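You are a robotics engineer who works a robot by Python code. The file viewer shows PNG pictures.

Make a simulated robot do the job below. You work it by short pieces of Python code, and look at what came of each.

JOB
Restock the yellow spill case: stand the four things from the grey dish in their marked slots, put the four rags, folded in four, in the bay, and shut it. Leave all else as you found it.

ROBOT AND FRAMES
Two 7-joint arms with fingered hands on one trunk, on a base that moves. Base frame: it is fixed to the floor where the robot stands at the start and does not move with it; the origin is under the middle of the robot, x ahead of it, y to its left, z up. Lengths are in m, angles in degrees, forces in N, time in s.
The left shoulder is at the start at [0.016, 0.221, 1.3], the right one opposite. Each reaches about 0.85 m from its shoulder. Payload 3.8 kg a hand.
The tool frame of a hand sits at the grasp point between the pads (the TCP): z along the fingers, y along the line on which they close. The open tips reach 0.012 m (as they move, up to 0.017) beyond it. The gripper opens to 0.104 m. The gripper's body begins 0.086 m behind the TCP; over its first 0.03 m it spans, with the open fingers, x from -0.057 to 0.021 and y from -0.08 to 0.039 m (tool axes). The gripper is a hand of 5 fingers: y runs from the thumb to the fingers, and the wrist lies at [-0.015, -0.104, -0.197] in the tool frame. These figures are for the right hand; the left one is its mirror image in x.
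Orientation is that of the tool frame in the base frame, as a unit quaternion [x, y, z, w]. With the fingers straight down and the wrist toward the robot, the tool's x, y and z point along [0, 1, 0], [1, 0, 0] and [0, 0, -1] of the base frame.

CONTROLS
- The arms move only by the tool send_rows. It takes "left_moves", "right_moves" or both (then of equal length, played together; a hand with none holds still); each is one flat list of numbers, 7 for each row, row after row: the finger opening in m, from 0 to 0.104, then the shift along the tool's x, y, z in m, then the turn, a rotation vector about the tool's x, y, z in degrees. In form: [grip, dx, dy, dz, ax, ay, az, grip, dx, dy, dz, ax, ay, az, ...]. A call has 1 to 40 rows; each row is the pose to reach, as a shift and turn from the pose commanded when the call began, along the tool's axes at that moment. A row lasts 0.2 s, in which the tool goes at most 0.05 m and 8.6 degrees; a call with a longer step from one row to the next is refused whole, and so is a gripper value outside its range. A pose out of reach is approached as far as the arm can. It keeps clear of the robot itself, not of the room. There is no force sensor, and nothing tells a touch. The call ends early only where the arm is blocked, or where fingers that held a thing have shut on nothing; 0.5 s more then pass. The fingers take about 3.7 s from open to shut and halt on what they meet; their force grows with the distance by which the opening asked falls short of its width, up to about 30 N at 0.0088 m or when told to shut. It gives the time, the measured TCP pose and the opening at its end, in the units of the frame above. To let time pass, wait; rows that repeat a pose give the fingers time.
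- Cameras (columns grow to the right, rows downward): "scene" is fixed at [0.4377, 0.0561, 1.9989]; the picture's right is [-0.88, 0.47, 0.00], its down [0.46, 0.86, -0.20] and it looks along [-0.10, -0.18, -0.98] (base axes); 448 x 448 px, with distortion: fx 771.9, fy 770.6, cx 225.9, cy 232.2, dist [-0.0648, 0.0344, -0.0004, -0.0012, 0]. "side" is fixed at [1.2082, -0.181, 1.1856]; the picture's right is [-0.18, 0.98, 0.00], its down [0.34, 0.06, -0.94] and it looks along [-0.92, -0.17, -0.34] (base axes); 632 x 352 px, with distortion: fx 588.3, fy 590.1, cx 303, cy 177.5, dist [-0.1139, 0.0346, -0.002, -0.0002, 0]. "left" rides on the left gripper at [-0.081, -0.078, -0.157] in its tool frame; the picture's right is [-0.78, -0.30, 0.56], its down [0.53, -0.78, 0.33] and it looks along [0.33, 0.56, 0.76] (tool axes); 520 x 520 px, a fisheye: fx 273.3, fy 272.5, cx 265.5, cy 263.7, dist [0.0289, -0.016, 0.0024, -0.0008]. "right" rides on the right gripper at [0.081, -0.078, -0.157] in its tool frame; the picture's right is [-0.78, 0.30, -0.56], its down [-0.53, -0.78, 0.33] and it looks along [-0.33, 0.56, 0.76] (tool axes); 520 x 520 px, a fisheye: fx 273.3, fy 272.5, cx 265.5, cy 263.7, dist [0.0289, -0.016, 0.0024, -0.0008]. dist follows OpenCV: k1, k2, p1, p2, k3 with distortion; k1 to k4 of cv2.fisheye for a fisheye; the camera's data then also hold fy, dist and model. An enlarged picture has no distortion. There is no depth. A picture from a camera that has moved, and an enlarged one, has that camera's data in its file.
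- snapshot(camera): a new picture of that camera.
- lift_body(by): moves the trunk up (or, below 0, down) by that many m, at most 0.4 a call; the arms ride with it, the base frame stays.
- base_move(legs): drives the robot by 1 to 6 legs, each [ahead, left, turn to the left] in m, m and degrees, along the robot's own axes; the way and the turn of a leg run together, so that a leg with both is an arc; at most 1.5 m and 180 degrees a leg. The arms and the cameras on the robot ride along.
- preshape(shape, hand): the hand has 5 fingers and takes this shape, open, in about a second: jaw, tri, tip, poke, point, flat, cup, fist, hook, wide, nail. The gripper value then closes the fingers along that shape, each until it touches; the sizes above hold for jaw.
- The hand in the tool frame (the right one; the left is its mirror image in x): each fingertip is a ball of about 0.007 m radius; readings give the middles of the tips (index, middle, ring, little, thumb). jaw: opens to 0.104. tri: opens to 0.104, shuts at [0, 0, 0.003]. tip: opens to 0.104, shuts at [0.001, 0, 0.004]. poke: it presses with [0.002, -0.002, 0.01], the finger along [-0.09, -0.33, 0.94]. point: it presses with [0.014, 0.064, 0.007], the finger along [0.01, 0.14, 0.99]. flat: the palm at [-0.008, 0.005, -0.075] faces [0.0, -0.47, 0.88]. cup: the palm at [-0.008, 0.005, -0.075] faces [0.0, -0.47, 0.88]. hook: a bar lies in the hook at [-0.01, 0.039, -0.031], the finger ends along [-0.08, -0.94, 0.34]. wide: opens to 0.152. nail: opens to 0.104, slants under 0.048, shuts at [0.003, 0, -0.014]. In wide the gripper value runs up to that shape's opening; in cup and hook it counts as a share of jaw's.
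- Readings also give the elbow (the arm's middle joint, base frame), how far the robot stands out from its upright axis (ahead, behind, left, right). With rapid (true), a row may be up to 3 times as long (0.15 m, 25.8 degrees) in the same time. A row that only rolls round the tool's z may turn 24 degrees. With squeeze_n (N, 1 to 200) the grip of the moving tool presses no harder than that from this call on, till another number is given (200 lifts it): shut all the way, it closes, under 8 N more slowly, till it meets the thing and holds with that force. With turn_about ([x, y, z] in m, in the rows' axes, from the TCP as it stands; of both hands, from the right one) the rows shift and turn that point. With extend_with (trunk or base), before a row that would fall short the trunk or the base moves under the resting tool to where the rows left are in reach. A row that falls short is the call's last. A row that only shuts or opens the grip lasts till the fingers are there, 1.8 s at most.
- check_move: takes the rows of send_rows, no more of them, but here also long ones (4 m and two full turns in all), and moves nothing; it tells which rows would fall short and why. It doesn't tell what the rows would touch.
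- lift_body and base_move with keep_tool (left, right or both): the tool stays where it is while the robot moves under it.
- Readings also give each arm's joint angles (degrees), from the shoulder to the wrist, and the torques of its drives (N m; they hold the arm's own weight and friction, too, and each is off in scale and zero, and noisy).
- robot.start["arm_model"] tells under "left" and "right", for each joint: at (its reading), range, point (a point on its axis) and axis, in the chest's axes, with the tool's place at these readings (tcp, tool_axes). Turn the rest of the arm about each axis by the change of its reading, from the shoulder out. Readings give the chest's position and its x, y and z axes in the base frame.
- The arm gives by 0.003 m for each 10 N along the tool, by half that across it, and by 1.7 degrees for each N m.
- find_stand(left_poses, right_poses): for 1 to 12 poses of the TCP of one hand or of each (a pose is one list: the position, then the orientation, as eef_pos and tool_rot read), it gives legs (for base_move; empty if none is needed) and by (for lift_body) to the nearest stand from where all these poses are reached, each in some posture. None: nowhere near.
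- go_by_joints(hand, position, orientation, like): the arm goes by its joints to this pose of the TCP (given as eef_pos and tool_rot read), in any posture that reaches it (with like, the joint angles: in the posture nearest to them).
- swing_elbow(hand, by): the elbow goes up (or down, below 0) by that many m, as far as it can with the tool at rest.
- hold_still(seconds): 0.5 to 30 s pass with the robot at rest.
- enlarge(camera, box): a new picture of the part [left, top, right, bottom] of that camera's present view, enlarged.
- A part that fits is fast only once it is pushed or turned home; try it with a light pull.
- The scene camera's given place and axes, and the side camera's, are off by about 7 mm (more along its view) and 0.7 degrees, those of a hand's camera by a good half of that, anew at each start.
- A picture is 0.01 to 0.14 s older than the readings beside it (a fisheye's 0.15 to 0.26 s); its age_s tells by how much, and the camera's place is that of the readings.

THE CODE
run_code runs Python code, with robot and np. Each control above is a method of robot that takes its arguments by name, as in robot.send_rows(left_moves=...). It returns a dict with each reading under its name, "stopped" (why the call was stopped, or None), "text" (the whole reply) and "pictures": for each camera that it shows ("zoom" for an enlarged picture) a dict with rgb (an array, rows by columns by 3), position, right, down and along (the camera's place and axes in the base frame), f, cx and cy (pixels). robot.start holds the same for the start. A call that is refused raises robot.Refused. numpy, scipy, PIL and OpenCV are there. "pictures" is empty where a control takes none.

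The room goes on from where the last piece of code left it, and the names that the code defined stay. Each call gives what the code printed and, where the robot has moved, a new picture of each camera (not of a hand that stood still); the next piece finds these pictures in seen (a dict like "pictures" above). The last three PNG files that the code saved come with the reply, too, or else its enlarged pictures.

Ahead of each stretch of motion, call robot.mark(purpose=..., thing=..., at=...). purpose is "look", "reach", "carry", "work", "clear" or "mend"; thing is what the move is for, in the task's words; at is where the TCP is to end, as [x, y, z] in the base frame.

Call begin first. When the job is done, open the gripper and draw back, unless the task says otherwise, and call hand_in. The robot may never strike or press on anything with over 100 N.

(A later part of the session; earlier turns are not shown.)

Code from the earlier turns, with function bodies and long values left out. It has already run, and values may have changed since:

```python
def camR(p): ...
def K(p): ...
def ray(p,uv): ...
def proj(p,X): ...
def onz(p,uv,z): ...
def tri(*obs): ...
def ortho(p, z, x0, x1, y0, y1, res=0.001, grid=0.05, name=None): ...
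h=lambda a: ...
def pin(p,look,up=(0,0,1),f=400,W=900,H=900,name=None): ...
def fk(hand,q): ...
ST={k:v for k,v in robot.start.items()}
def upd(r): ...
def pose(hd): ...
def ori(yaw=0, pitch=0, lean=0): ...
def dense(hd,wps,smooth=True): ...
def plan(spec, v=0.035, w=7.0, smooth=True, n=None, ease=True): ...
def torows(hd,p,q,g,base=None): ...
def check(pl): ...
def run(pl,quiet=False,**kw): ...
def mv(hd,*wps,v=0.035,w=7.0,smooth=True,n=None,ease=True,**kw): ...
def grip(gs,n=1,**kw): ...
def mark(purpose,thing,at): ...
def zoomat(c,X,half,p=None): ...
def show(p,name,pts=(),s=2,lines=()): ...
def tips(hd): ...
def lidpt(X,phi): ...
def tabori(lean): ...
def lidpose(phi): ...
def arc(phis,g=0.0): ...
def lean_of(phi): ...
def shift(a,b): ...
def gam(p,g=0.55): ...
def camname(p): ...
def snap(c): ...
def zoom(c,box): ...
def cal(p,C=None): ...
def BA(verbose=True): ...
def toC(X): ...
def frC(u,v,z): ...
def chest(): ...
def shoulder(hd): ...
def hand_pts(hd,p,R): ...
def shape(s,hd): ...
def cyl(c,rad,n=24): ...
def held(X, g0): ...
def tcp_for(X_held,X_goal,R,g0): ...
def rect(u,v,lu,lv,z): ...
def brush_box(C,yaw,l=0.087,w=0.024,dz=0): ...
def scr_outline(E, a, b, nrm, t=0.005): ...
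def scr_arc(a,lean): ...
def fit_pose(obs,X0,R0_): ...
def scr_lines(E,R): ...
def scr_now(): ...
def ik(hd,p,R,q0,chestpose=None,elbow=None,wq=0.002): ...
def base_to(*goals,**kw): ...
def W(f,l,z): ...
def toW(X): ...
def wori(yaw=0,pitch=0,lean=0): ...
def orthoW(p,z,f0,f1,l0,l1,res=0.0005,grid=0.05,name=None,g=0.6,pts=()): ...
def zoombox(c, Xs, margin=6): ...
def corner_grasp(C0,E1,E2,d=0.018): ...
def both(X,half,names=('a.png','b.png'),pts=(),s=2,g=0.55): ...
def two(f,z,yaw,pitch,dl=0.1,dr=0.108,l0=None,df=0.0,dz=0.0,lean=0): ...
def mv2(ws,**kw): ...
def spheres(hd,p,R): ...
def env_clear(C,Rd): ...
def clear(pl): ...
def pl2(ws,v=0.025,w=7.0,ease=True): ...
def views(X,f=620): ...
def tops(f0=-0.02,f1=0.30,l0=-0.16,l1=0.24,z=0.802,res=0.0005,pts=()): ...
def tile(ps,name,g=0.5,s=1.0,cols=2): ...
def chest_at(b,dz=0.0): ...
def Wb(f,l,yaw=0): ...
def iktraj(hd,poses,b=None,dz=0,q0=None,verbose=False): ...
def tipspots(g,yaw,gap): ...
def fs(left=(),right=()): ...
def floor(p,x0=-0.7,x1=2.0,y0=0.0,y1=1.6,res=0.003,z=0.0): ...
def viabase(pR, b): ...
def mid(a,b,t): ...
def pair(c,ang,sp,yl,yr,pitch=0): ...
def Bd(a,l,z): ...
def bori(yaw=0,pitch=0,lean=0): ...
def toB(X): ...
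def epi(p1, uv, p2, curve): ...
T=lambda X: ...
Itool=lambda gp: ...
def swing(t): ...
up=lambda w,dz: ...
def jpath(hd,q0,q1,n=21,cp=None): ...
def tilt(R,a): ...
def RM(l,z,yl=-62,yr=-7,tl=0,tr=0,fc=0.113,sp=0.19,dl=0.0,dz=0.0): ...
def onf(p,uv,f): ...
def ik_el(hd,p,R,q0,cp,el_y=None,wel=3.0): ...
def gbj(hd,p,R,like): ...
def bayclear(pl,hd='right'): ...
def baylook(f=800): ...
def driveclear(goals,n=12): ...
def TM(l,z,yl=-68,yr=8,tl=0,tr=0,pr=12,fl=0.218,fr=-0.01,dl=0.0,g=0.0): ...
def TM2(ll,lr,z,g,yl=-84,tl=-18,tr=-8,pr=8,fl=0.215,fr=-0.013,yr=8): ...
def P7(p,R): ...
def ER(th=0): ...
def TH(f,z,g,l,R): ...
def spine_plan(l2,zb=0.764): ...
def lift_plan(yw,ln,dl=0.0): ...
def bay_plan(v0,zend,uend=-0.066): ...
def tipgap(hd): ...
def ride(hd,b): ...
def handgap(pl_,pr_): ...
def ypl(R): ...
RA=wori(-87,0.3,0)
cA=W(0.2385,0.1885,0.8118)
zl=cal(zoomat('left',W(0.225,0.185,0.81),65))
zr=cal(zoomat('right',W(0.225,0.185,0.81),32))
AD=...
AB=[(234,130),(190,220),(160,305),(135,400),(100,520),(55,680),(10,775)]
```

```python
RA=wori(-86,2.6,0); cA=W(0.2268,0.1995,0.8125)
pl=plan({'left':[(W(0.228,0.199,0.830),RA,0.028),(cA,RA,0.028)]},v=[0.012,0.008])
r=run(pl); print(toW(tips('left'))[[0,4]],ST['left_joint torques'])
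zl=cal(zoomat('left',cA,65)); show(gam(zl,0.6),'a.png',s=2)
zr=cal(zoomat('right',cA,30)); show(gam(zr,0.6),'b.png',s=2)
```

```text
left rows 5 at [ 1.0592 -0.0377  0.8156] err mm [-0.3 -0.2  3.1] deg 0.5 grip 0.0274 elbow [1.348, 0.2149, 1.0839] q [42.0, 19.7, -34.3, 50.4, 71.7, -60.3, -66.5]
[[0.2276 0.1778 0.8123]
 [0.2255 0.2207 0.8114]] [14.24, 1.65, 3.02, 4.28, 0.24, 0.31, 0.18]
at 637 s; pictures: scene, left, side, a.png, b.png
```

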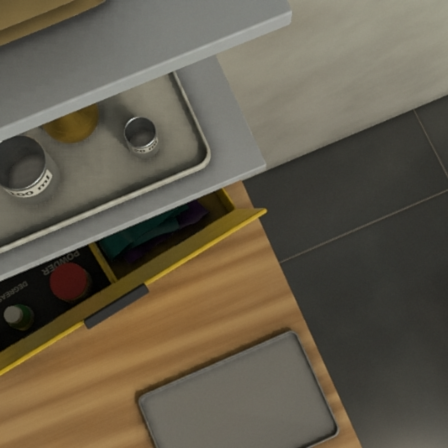

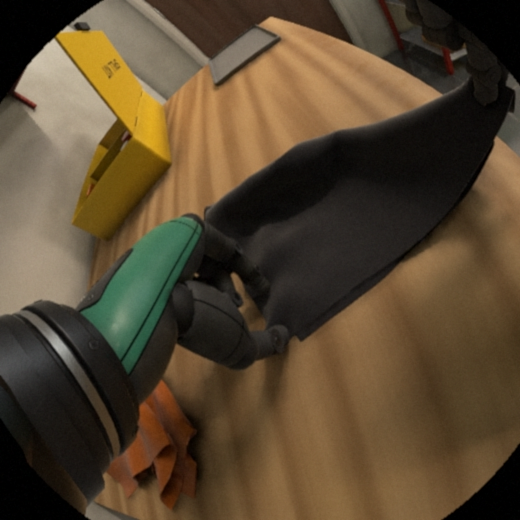

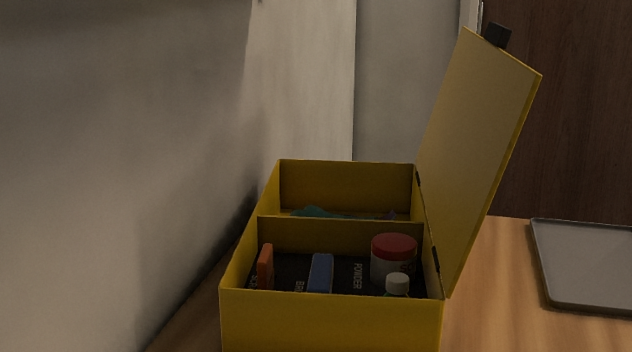

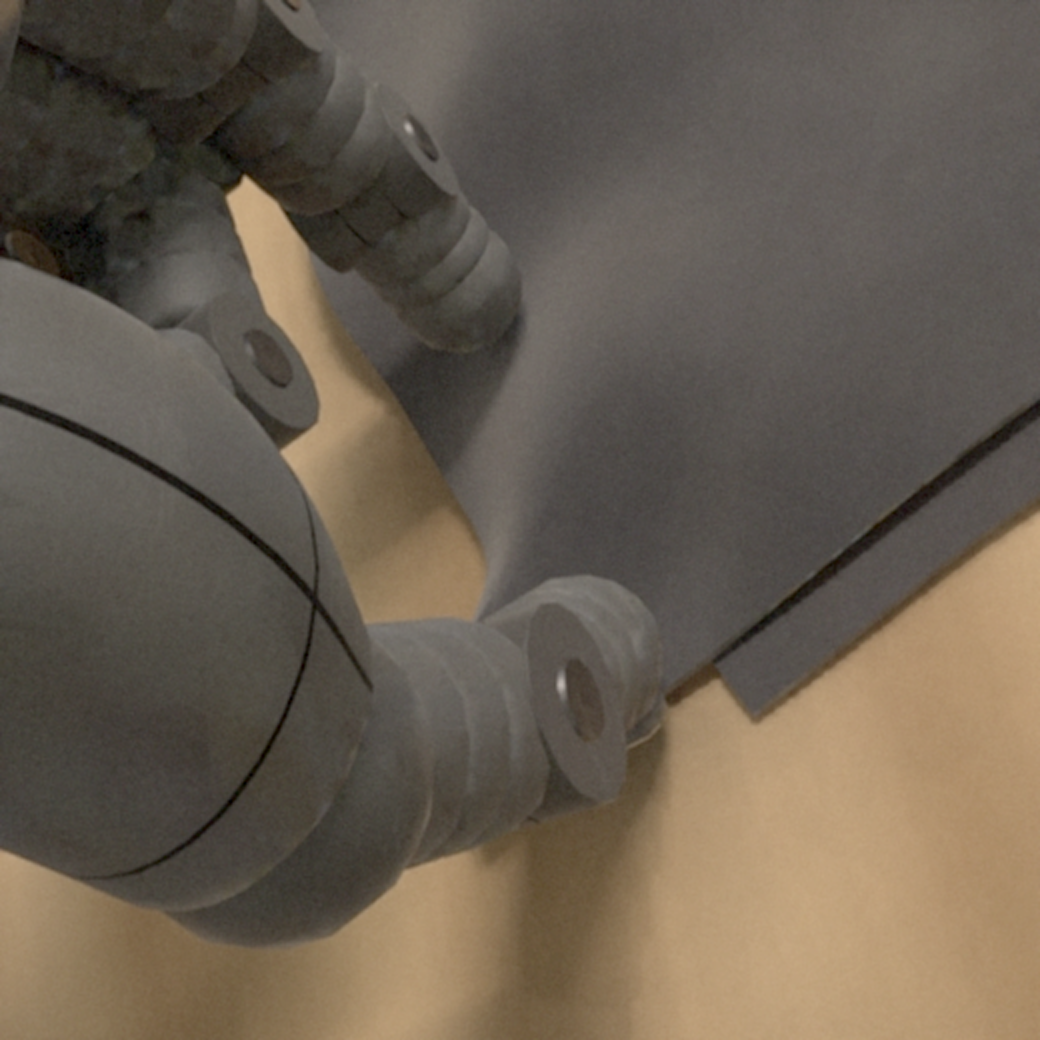

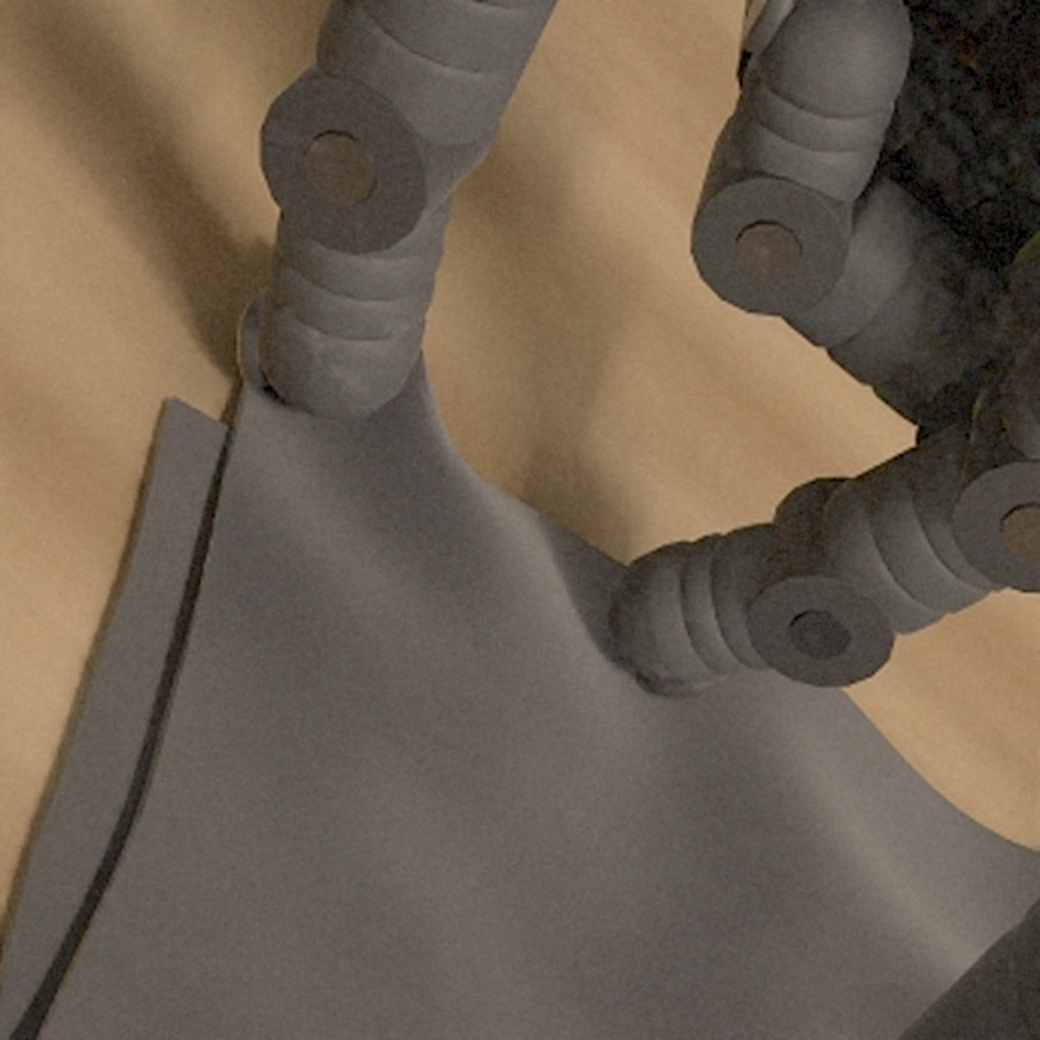

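```python
r=grip({'left':0.0},squeeze_n=6); print(toW(tips('left'))[[0,4]],tipgap('left'))
zl=cal(zoomat('left',cA,65)); show(gam(zl,0.6),'a.png',s=2)
zr=cal(zoomat('right',cA,30)); show(gam(zr,0.6),'b.png',s=2)
```

```text
{'left': 0.0}
[[0.2264 0.193  0.8125]
 [0.2268 0.2079 0.8116]] 0.015
at 639 s; pictures: scene, left, side, a.png, b.png
```

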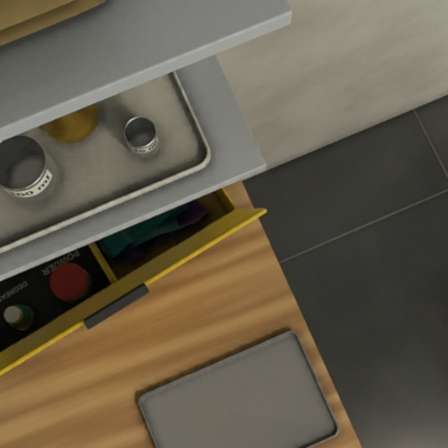

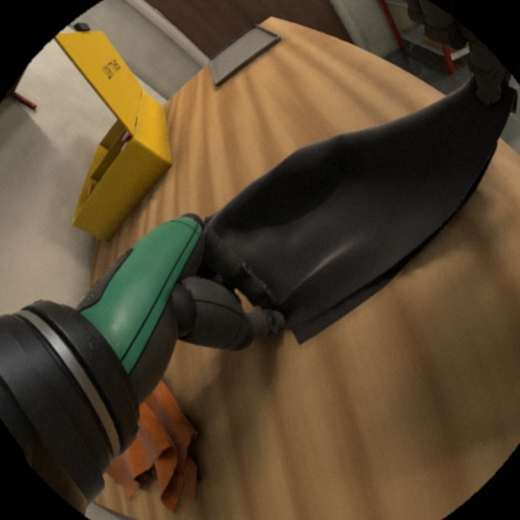

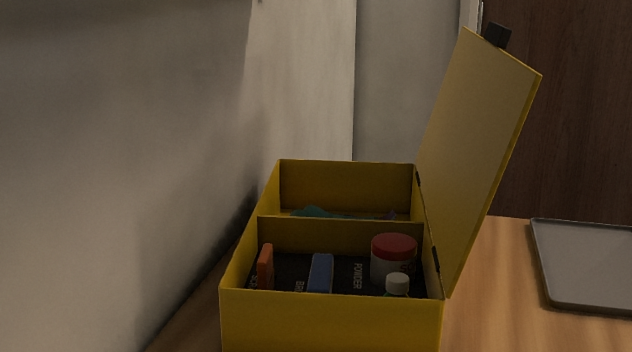

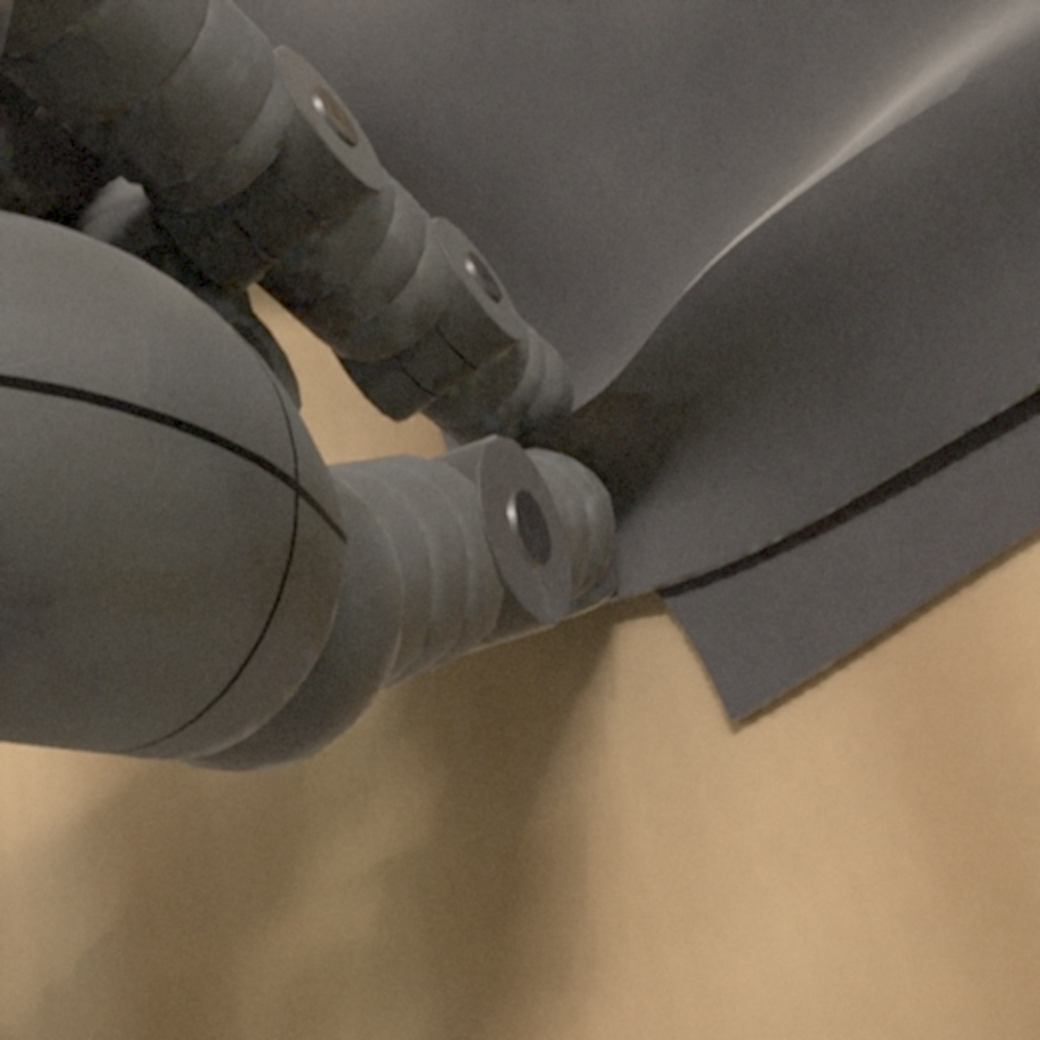

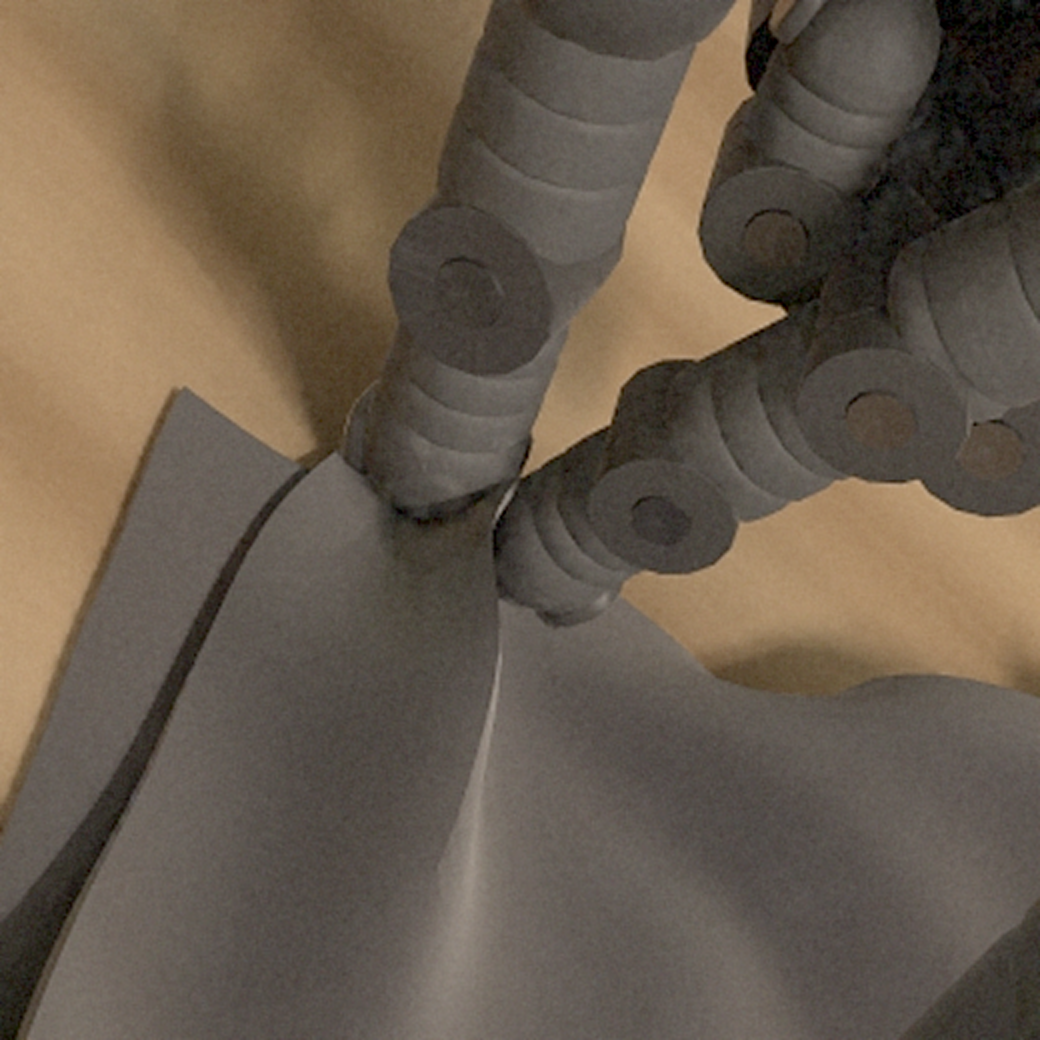

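```python
ws=[((W(0.224,0.201,0.84),wori(-85,2),0.0),(W(0.024,0.184,0.882),wori(8,12),0.0)),
    ((W(0.218,0.215,0.93),wori(-82,1),0.0),(W(0.013,0.205,0.94),wori(8,12),0.0)),
    TM(0.27,1.095,yl=-74,fl=0.212,fr=0.004)]
pl=pl2(ws,v=[0.012,0.022,0.026]); clear(pl); r=check(pl)
if 'every row' in r['text']:
    mark('work','grey rag',ws[-1][0][0])
    r=run(pl); print(tipgap('left'),tipgap('right'))
    ql,qr=views(W(0.11,0.27,0.96),f=420)
```

```text
clear {'lid': 0.289, 'shelf': 0.089, 'wall': 0.363, 'case': 0.295, 'hands': 0.084}
every row is in reach
left fingertips at the last pose, as now bent (base frame): [[1.127, -0.029, 1.088], [1.137, -0.037, 1.145], [1.144, -0.053, 1.152], [1.146, -0.063, 1.158], [1.142, -0.027, 1.088]]
right fingertips at the last pose, as now bent (base frame): [[1.149, 0.174, 1.092], [1.136, 0.193, 1.152], [1.12, 0.196, 1.158], [1.108, 0.198, 1.162], [1.144, 0.188, 1.09]]
left rows 14 at [ 1.132  -0.0291  1.0913] err mm [ 1.1 -1.1 -3.7] deg 0.3 grip 0.0 elbow [1.4471, 0.1869, 1.1459] q [48.5, 41.8, -26.1, 93.1, 73.5, -85.4, -24.9]
right rows 14 at [1.1469 0.1797 1.0946] err mm [ 0.7  0.2 -0.4] deg 0.2 grip 0.0 elbow [0.925, 0.4572, 1.0388] q [32.2, -2.8, -58.8, 125.1, -2.3, -101.6, 34.8]
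0.015 0.015
at 643 s; pictures: scene, right, left, side, a.png, b.png
```

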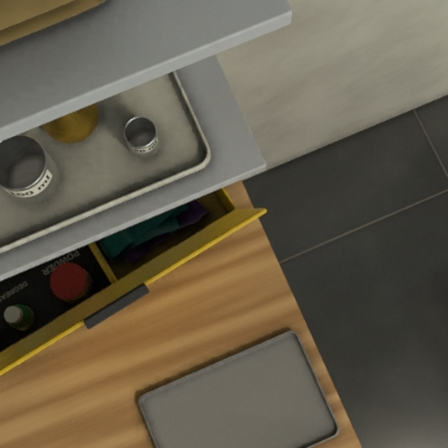

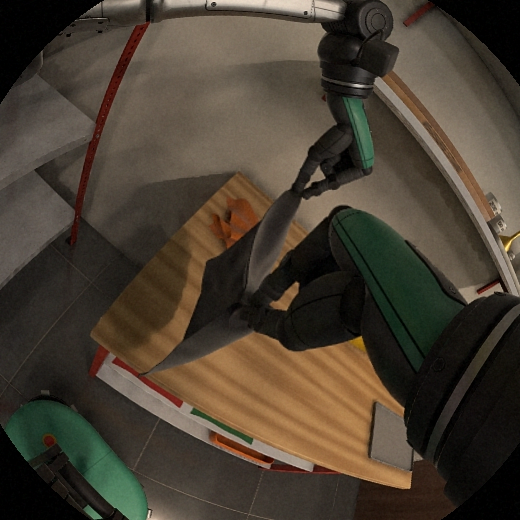

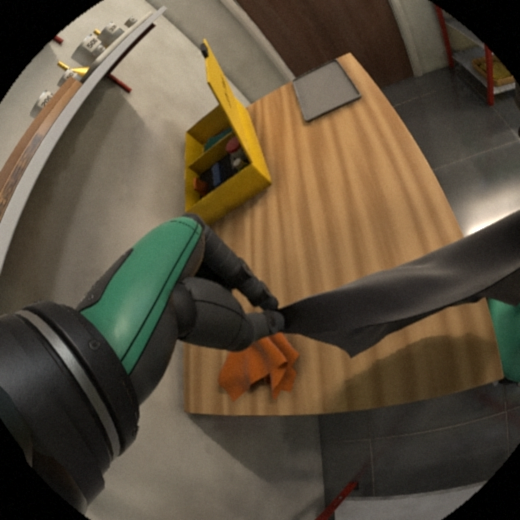

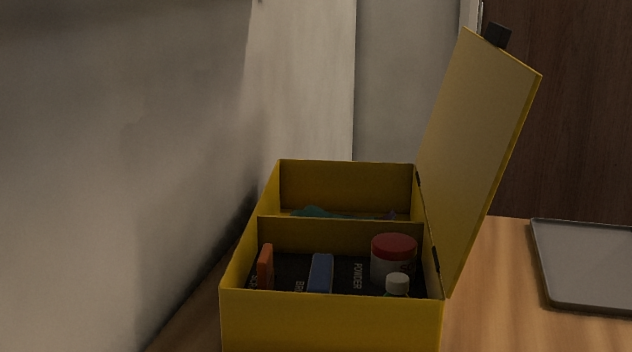

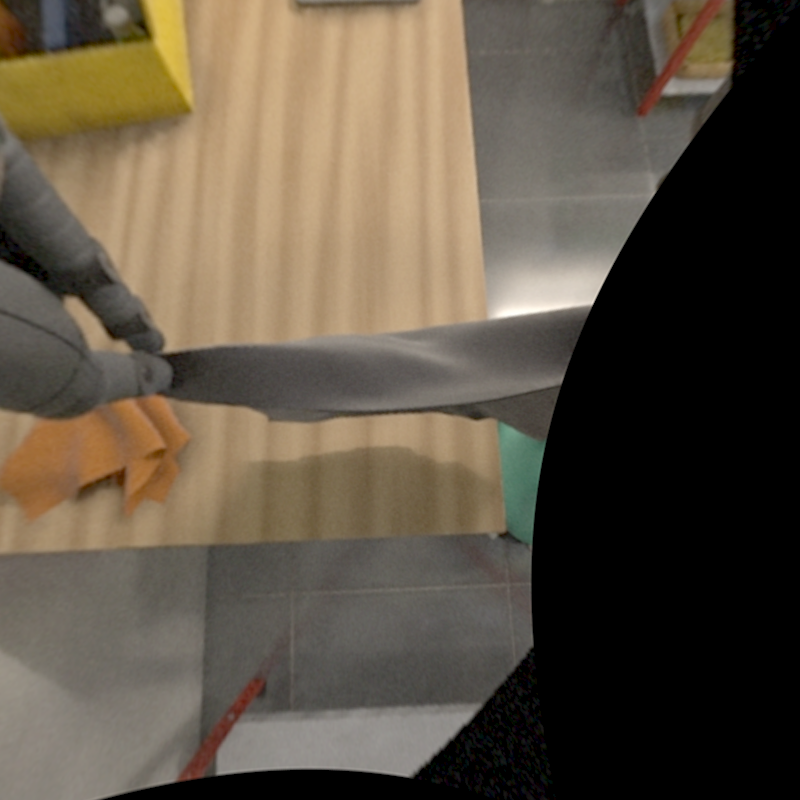

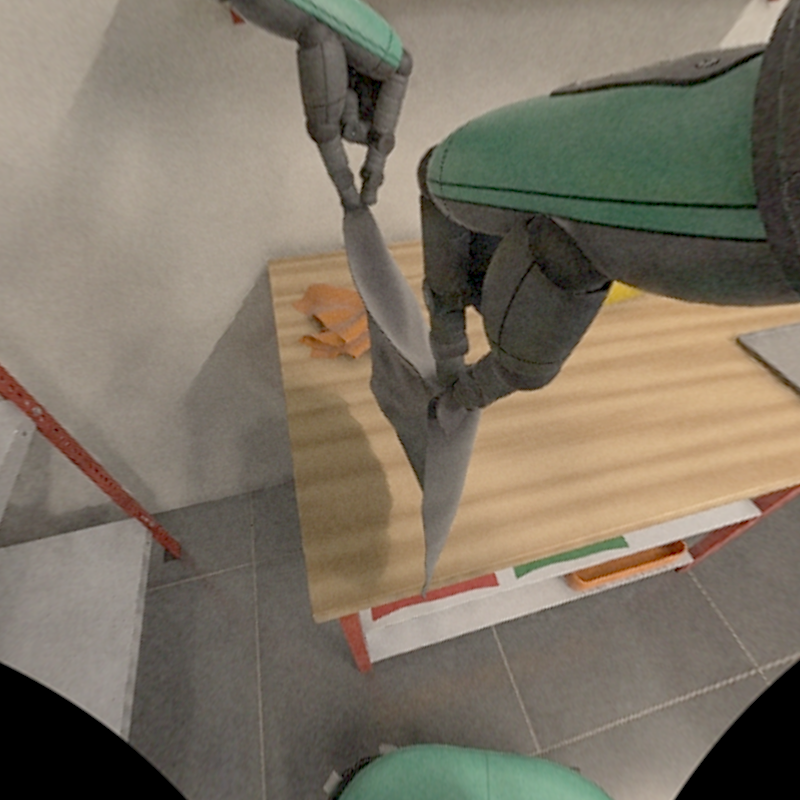

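```python
zr=cal(zoom('right',[130,170,350,390])); show(gam(zr,0.55),'b.png',s=2)
zl=cal(zoom('left',[270,170,520,420])); show(gam(zl,0.55),'a.png',s=2)
```

```text
at 647 s; pictures: b.png, a.png
```

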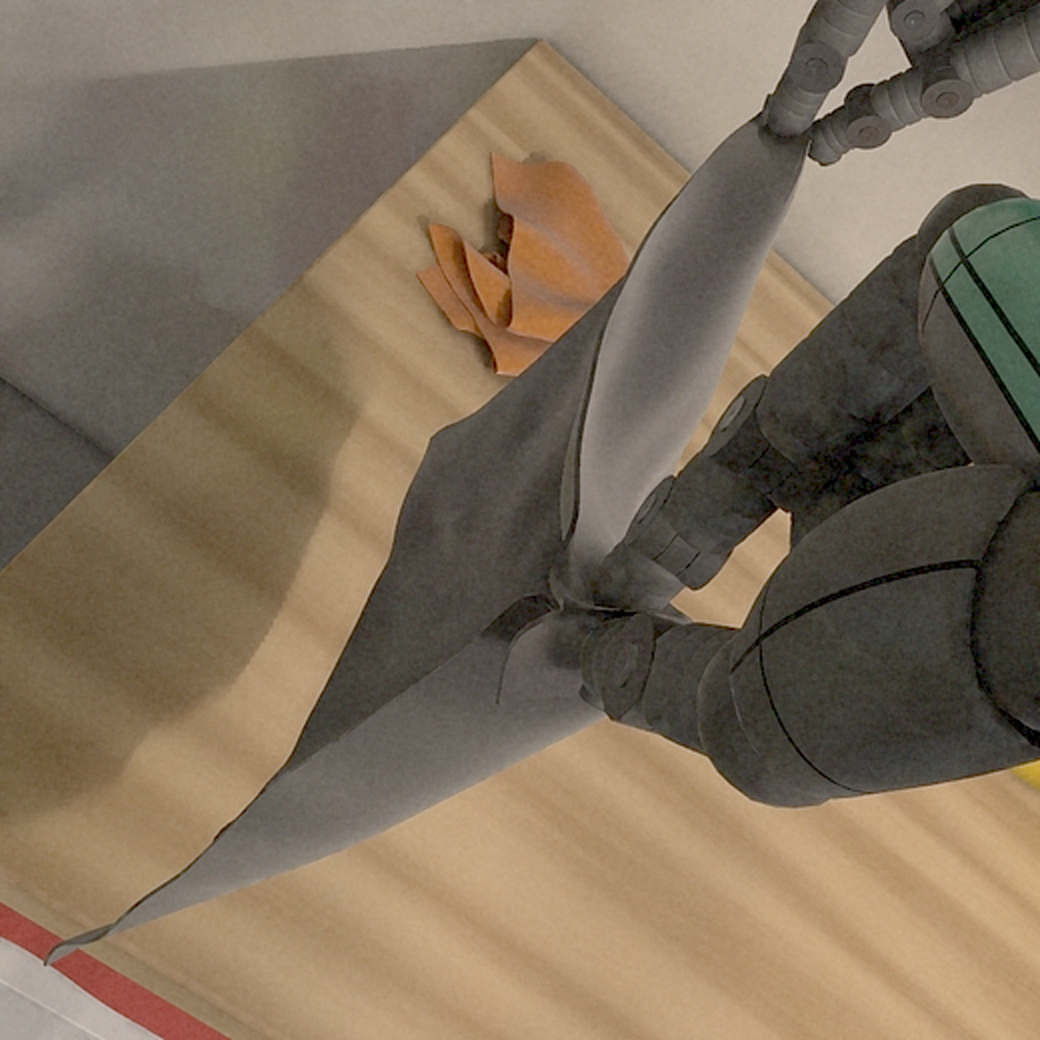

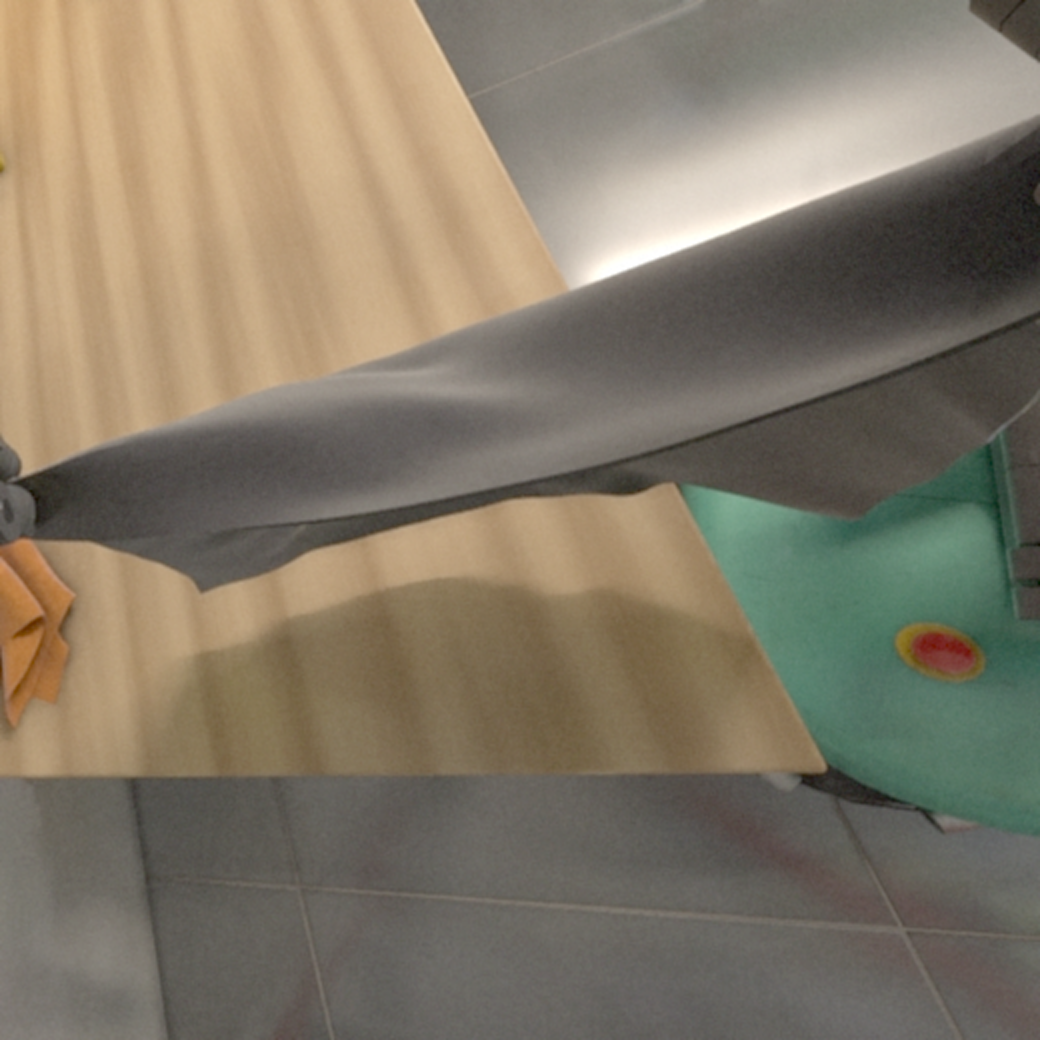

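```python
for a,b in [((203,591),(431,438)),((860,518),(46,965))]:
    X,res=tri((zl,h(a)),(zr,h(b))); print(toW(X),res)
top=[(760,115),(715,150),(665,210),(625,275),(600,350),(583,430),(575,520),(562,560)]
for a in [(215,529),(330,518),(450,497),(560,475),(670,447),(800,405),(920,360),(1030,318)]:
    X,res=epi(zl,a,zr,top); print('top',a,toW(X),res)
bot=[(431,438),(405,500),(390,560),(345,650),(300,745),(270,785),(200,855),(110,925),(46,965)]
for a in [(260,573),(310,550),(400,525),(520,497),(640,493),(680,485),(760,503)]:
    X,res=epi(zl,a,zr,bot); print('bot',a,toW(X),res)
print(toW(pose('left')[0]),toW(pose('right')[0]))
```

```text
[0.2297 0.2853 0.8501] [0.0015 0.0015]
[-0.0252  0.2928  0.8602] [0.0002 0.0002]
top (215, 529) [0.1543 0.2971 1.0899] [0.0001 0.0001]
top (330, 518) [0.1295 0.299  1.0877] [0. 0.]
top (450, 497) [0.1072 0.3026 1.1068] [0. 0.]
top (560, 475) [0.0931 0.3051 1.122 ] [0. 0.]
top (670, 447) [0.0825 0.3059 1.1324] [0. 0.]
top (800, 405) [0.0521 0.2939 1.0849] [0. 0.]
top (920, 360) [0.0369 0.2907 1.0857] [0. 0.]
top (1030, 318) [0.0251 0.2883 1.0881] [0.0001 0.0001]
bot (260, 573) [0.1996 0.2769 0.8339] [0.0002 0.0002]
bot (310, 550) [0.1711 0.2674 0.8256] [0.0001 0.0001]
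bot (400, 525) [0.1235 0.2607 0.8165] [0.0001 0.0001]
bot (520, 497) [0.071  0.2638 0.8565] [0.0005 0.0005]
bot (640, 493) [0.0495 0.2842 0.9499] [0.0001 0.0001]
bot (680, 485) [0.0406 0.2847 0.9557] [0.0001 0.0001]
bot (760, 503) [0.044  0.301  1.0183] [0. 0.]
[0.2131 0.2712 1.0913] [0.0037 0.2707 1.0946]
at 647 s; pictures: none, as the robot has not moved
```

```python
kw=dict(fl=0.212,fr=0.002)
ws=[TM(0.215,1.066,yl=-75,**kw),TM(0.13,0.993,yl=-77,tl=-4,**kw),TM(0.047,0.918,yl=-79,tl=-8,**kw)]
pl=pl2(ws,v=0.022); clear(pl); r=check(pl)
if 'every row' in r['text']:
    mark('work','grey rag',ws[-1][0][0])
    r=run(pl); print(tipgap('left'),tipgap('right'))
    sl,sr=tops(-0.06,0.30,-0.02,0.30,z=0.802)
```

```text
clear {'lid': 0.155, 'shelf': 0.092, 'wall': 0.373, 'case': 0.189, 'hands': 0.085}
every row is in reach
left fingertips at the last pose, as now bent (base frame): [[0.904, -0.011, 0.915], [0.92, -0.021, 0.976], [0.925, -0.037, 0.982], [0.929, -0.049, 0.987], [0.918, -0.012, 0.913]]
right fingertips at the last pose, as now bent (base frame): [[0.926, 0.193, 0.915], [0.913, 0.212, 0.975], [0.897, 0.214, 0.982], [0.885, 0.216, 0.985], [0.921, 0.206, 0.913]]
left rows 15 at [ 0.9091 -0.0124  0.9187] err mm [ 0.6 -0.8  0.7] deg 0.4 grip 0.0 elbow [1.283, 0.2068, 1.1081] q [50.7, 9.1, -39.7, 55.1, 62.2, -56.7, -39.8]
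right rows 15 at [0.9241 0.198  0.918 ] err mm [0.2 0.2 0. ] deg 0.4 grip 0.0 elbow [0.776, 0.644, 1.053] q [9.6, 40.4, -38.8, 124.2, 16.7, -54.9, 26.1]
0.0139 0.015
at 655 s; pictures: scene, right, left, side, a.png, b.png
```

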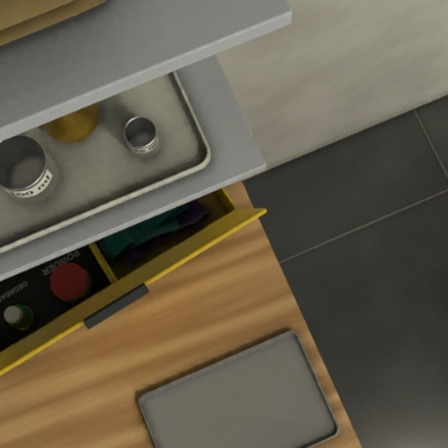

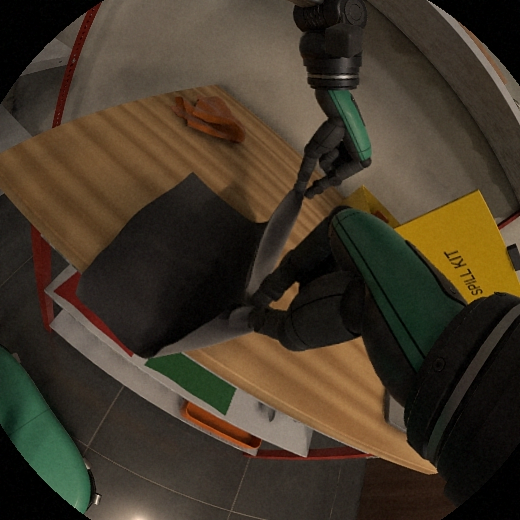

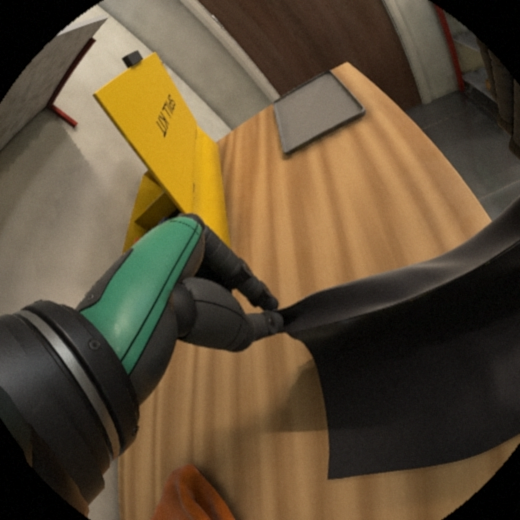

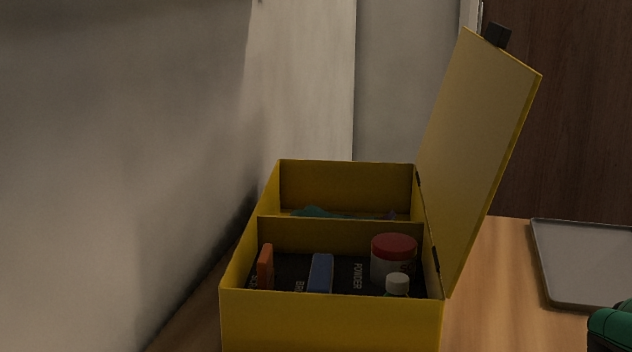

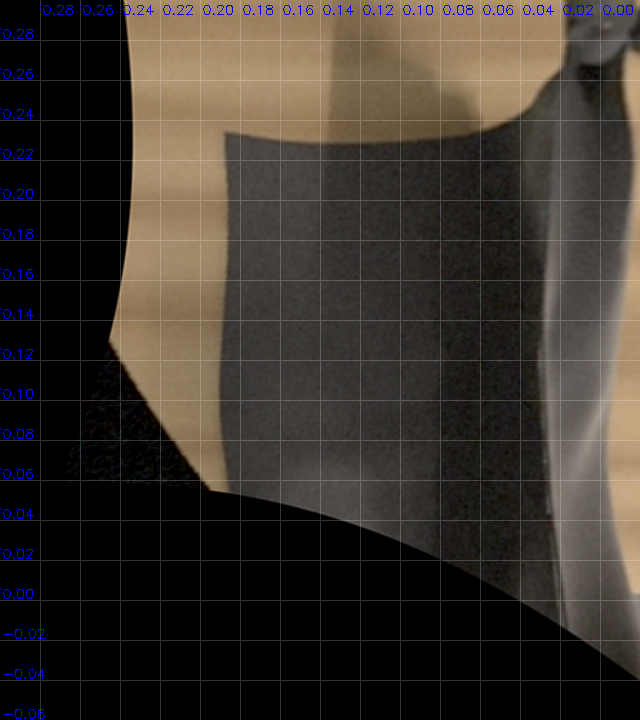

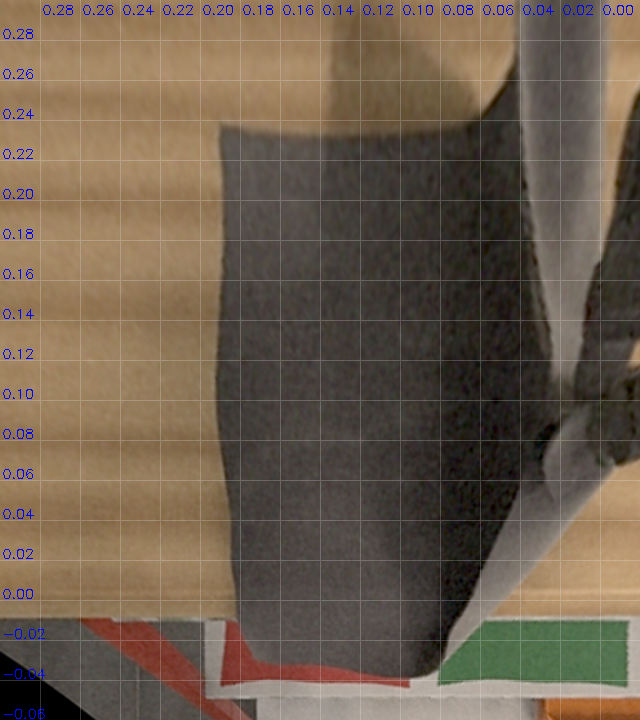

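```python
zr=cal(zoom('right',[120,240,300,420])); show(gam(zr,0.5),'b.png',s=2)
zl=cal(zoom('left',[370,150,520,400])); show(gam(zl,0.5),'a.png',s=2)
print(toW(zr['position']),toW(zl['position']))
```

```text
[-0.1213  0.1091  1.0551] [0.1158 0.1337 1.0691]
at 659 s; pictures: b.png, a.png
```

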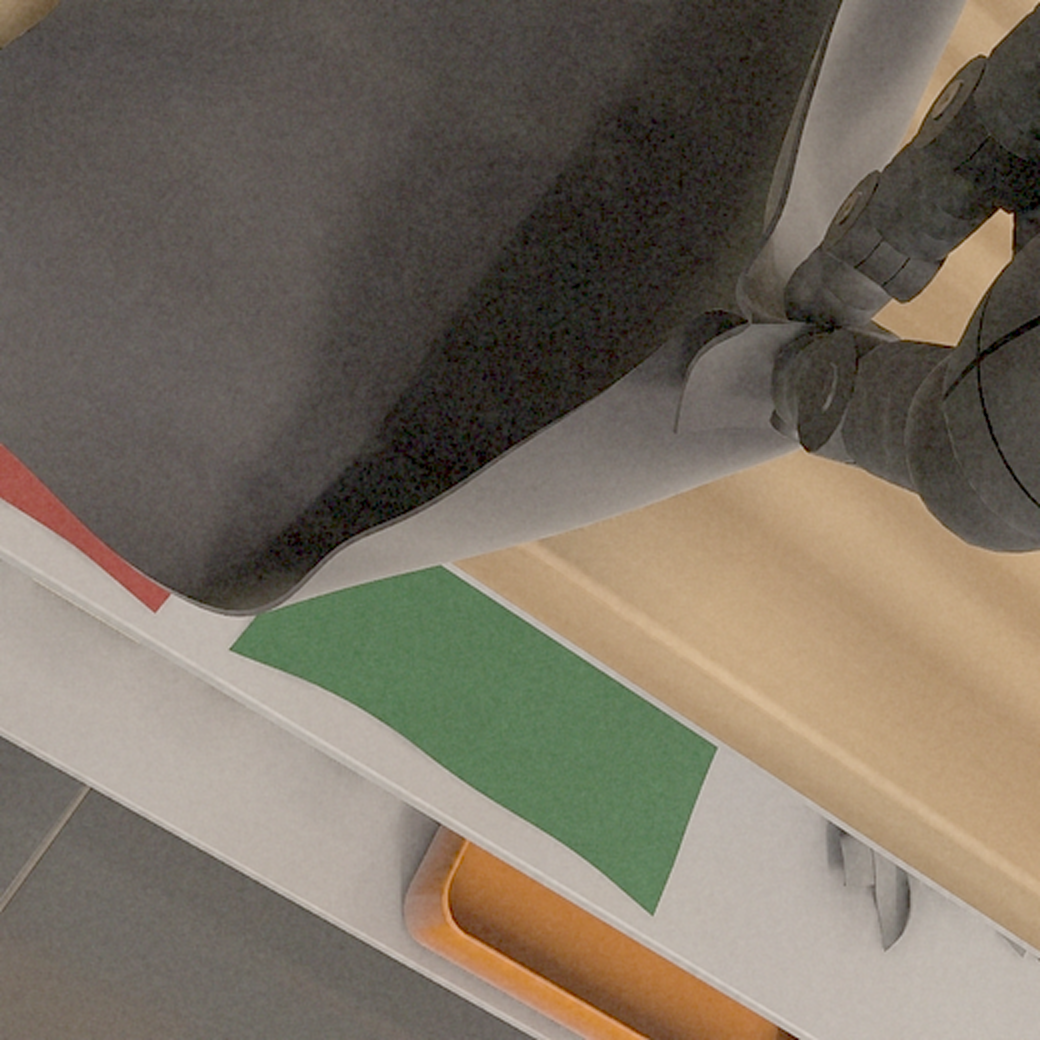

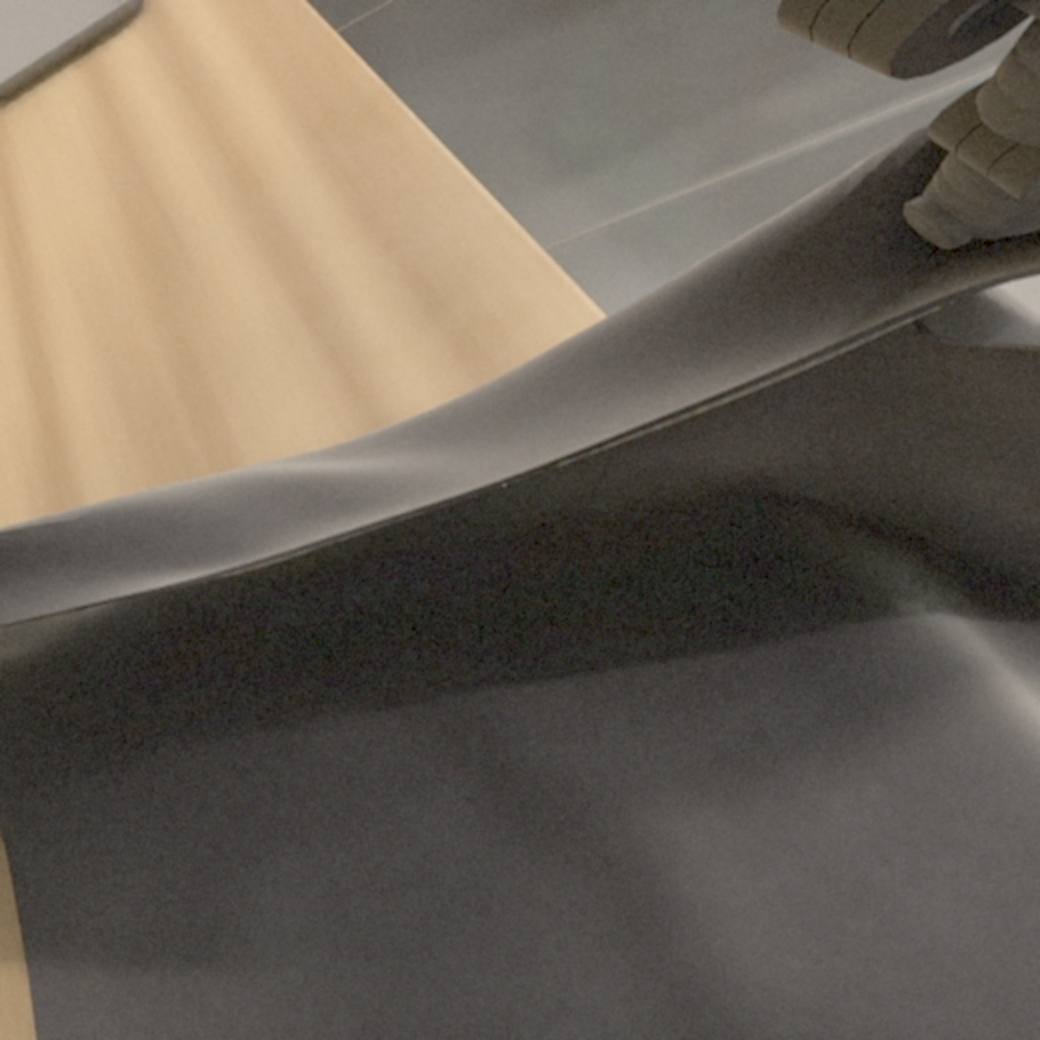

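```python
ws=[TM(0.088,0.903,yl=-80,tl=-10,fl=0.205,fr=-0.006,pr=0,yr=12),TM(0.130,0.874,yl=-82,tl=-14,tr=-4,pr=-12,yr=16,fl=0.201,fr=-0.010)]
pl=pl2(ws,v=0.018); clear(pl); r=check(pl)
if 'every row' in r['text']:
    mark('work','grey rag',ws[-1][0][0])
    r=run(pl); print(tipgap('left'),tipgap('right'))
    zr=cal(zoomat('right',W(0.0,0.13,0.83),110)); show(gam(zr,0.5),'b.png',s=2)
    zl=cal(zoomat('left',W(0.12,0.13,0.83),120)); show(gam(zl,0.5),'a.png',s=2)
```

```text
clear {'lid': 0.162, 'shelf': 0.155, 'wall': 0.377, 'case': 0.195, 'hands': 0.088}
every row is in reach
left fingertips at the last pose, as now bent (base frame): [[0.986, -0.005, 0.871], [1.008, -0.016, 0.93], [1.013, -0.033, 0.936], [1.017, -0.045, 0.94], [1.0, -0.007, 0.867]]
right fingertips at the last pose, as now bent (base frame): [[1.009, 0.2, 0.869], [1.004, 0.191, 0.933], [0.989, 0.188, 0.941], [0.977, 0.187, 0.946], [1.003, 0.213, 0.874]]
left rows 7 at [ 0.9915 -0.0071  0.8735] err mm [-0.6 -0.4 -0.5] deg 0.2 grip 0.0 elbow [1.3552, 0.23, 1.0688] q [37.3, 19.6, -32.4, 64.8, 74.2, -55.9, -55.7]
right rows 7 at [1.007  0.2029 0.8746] err mm [-0.6 -0.8  0.6] deg 0.5 grip 0.0 elbow [0.828, 0.5369, 1.0321] q [25.7, 21.0, -53.6, 108.8, 21.0, -83.6, 20.2]
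0.0139 0.015
at 661 s; pictures: scene, right, left, side, b.png, a.png
```

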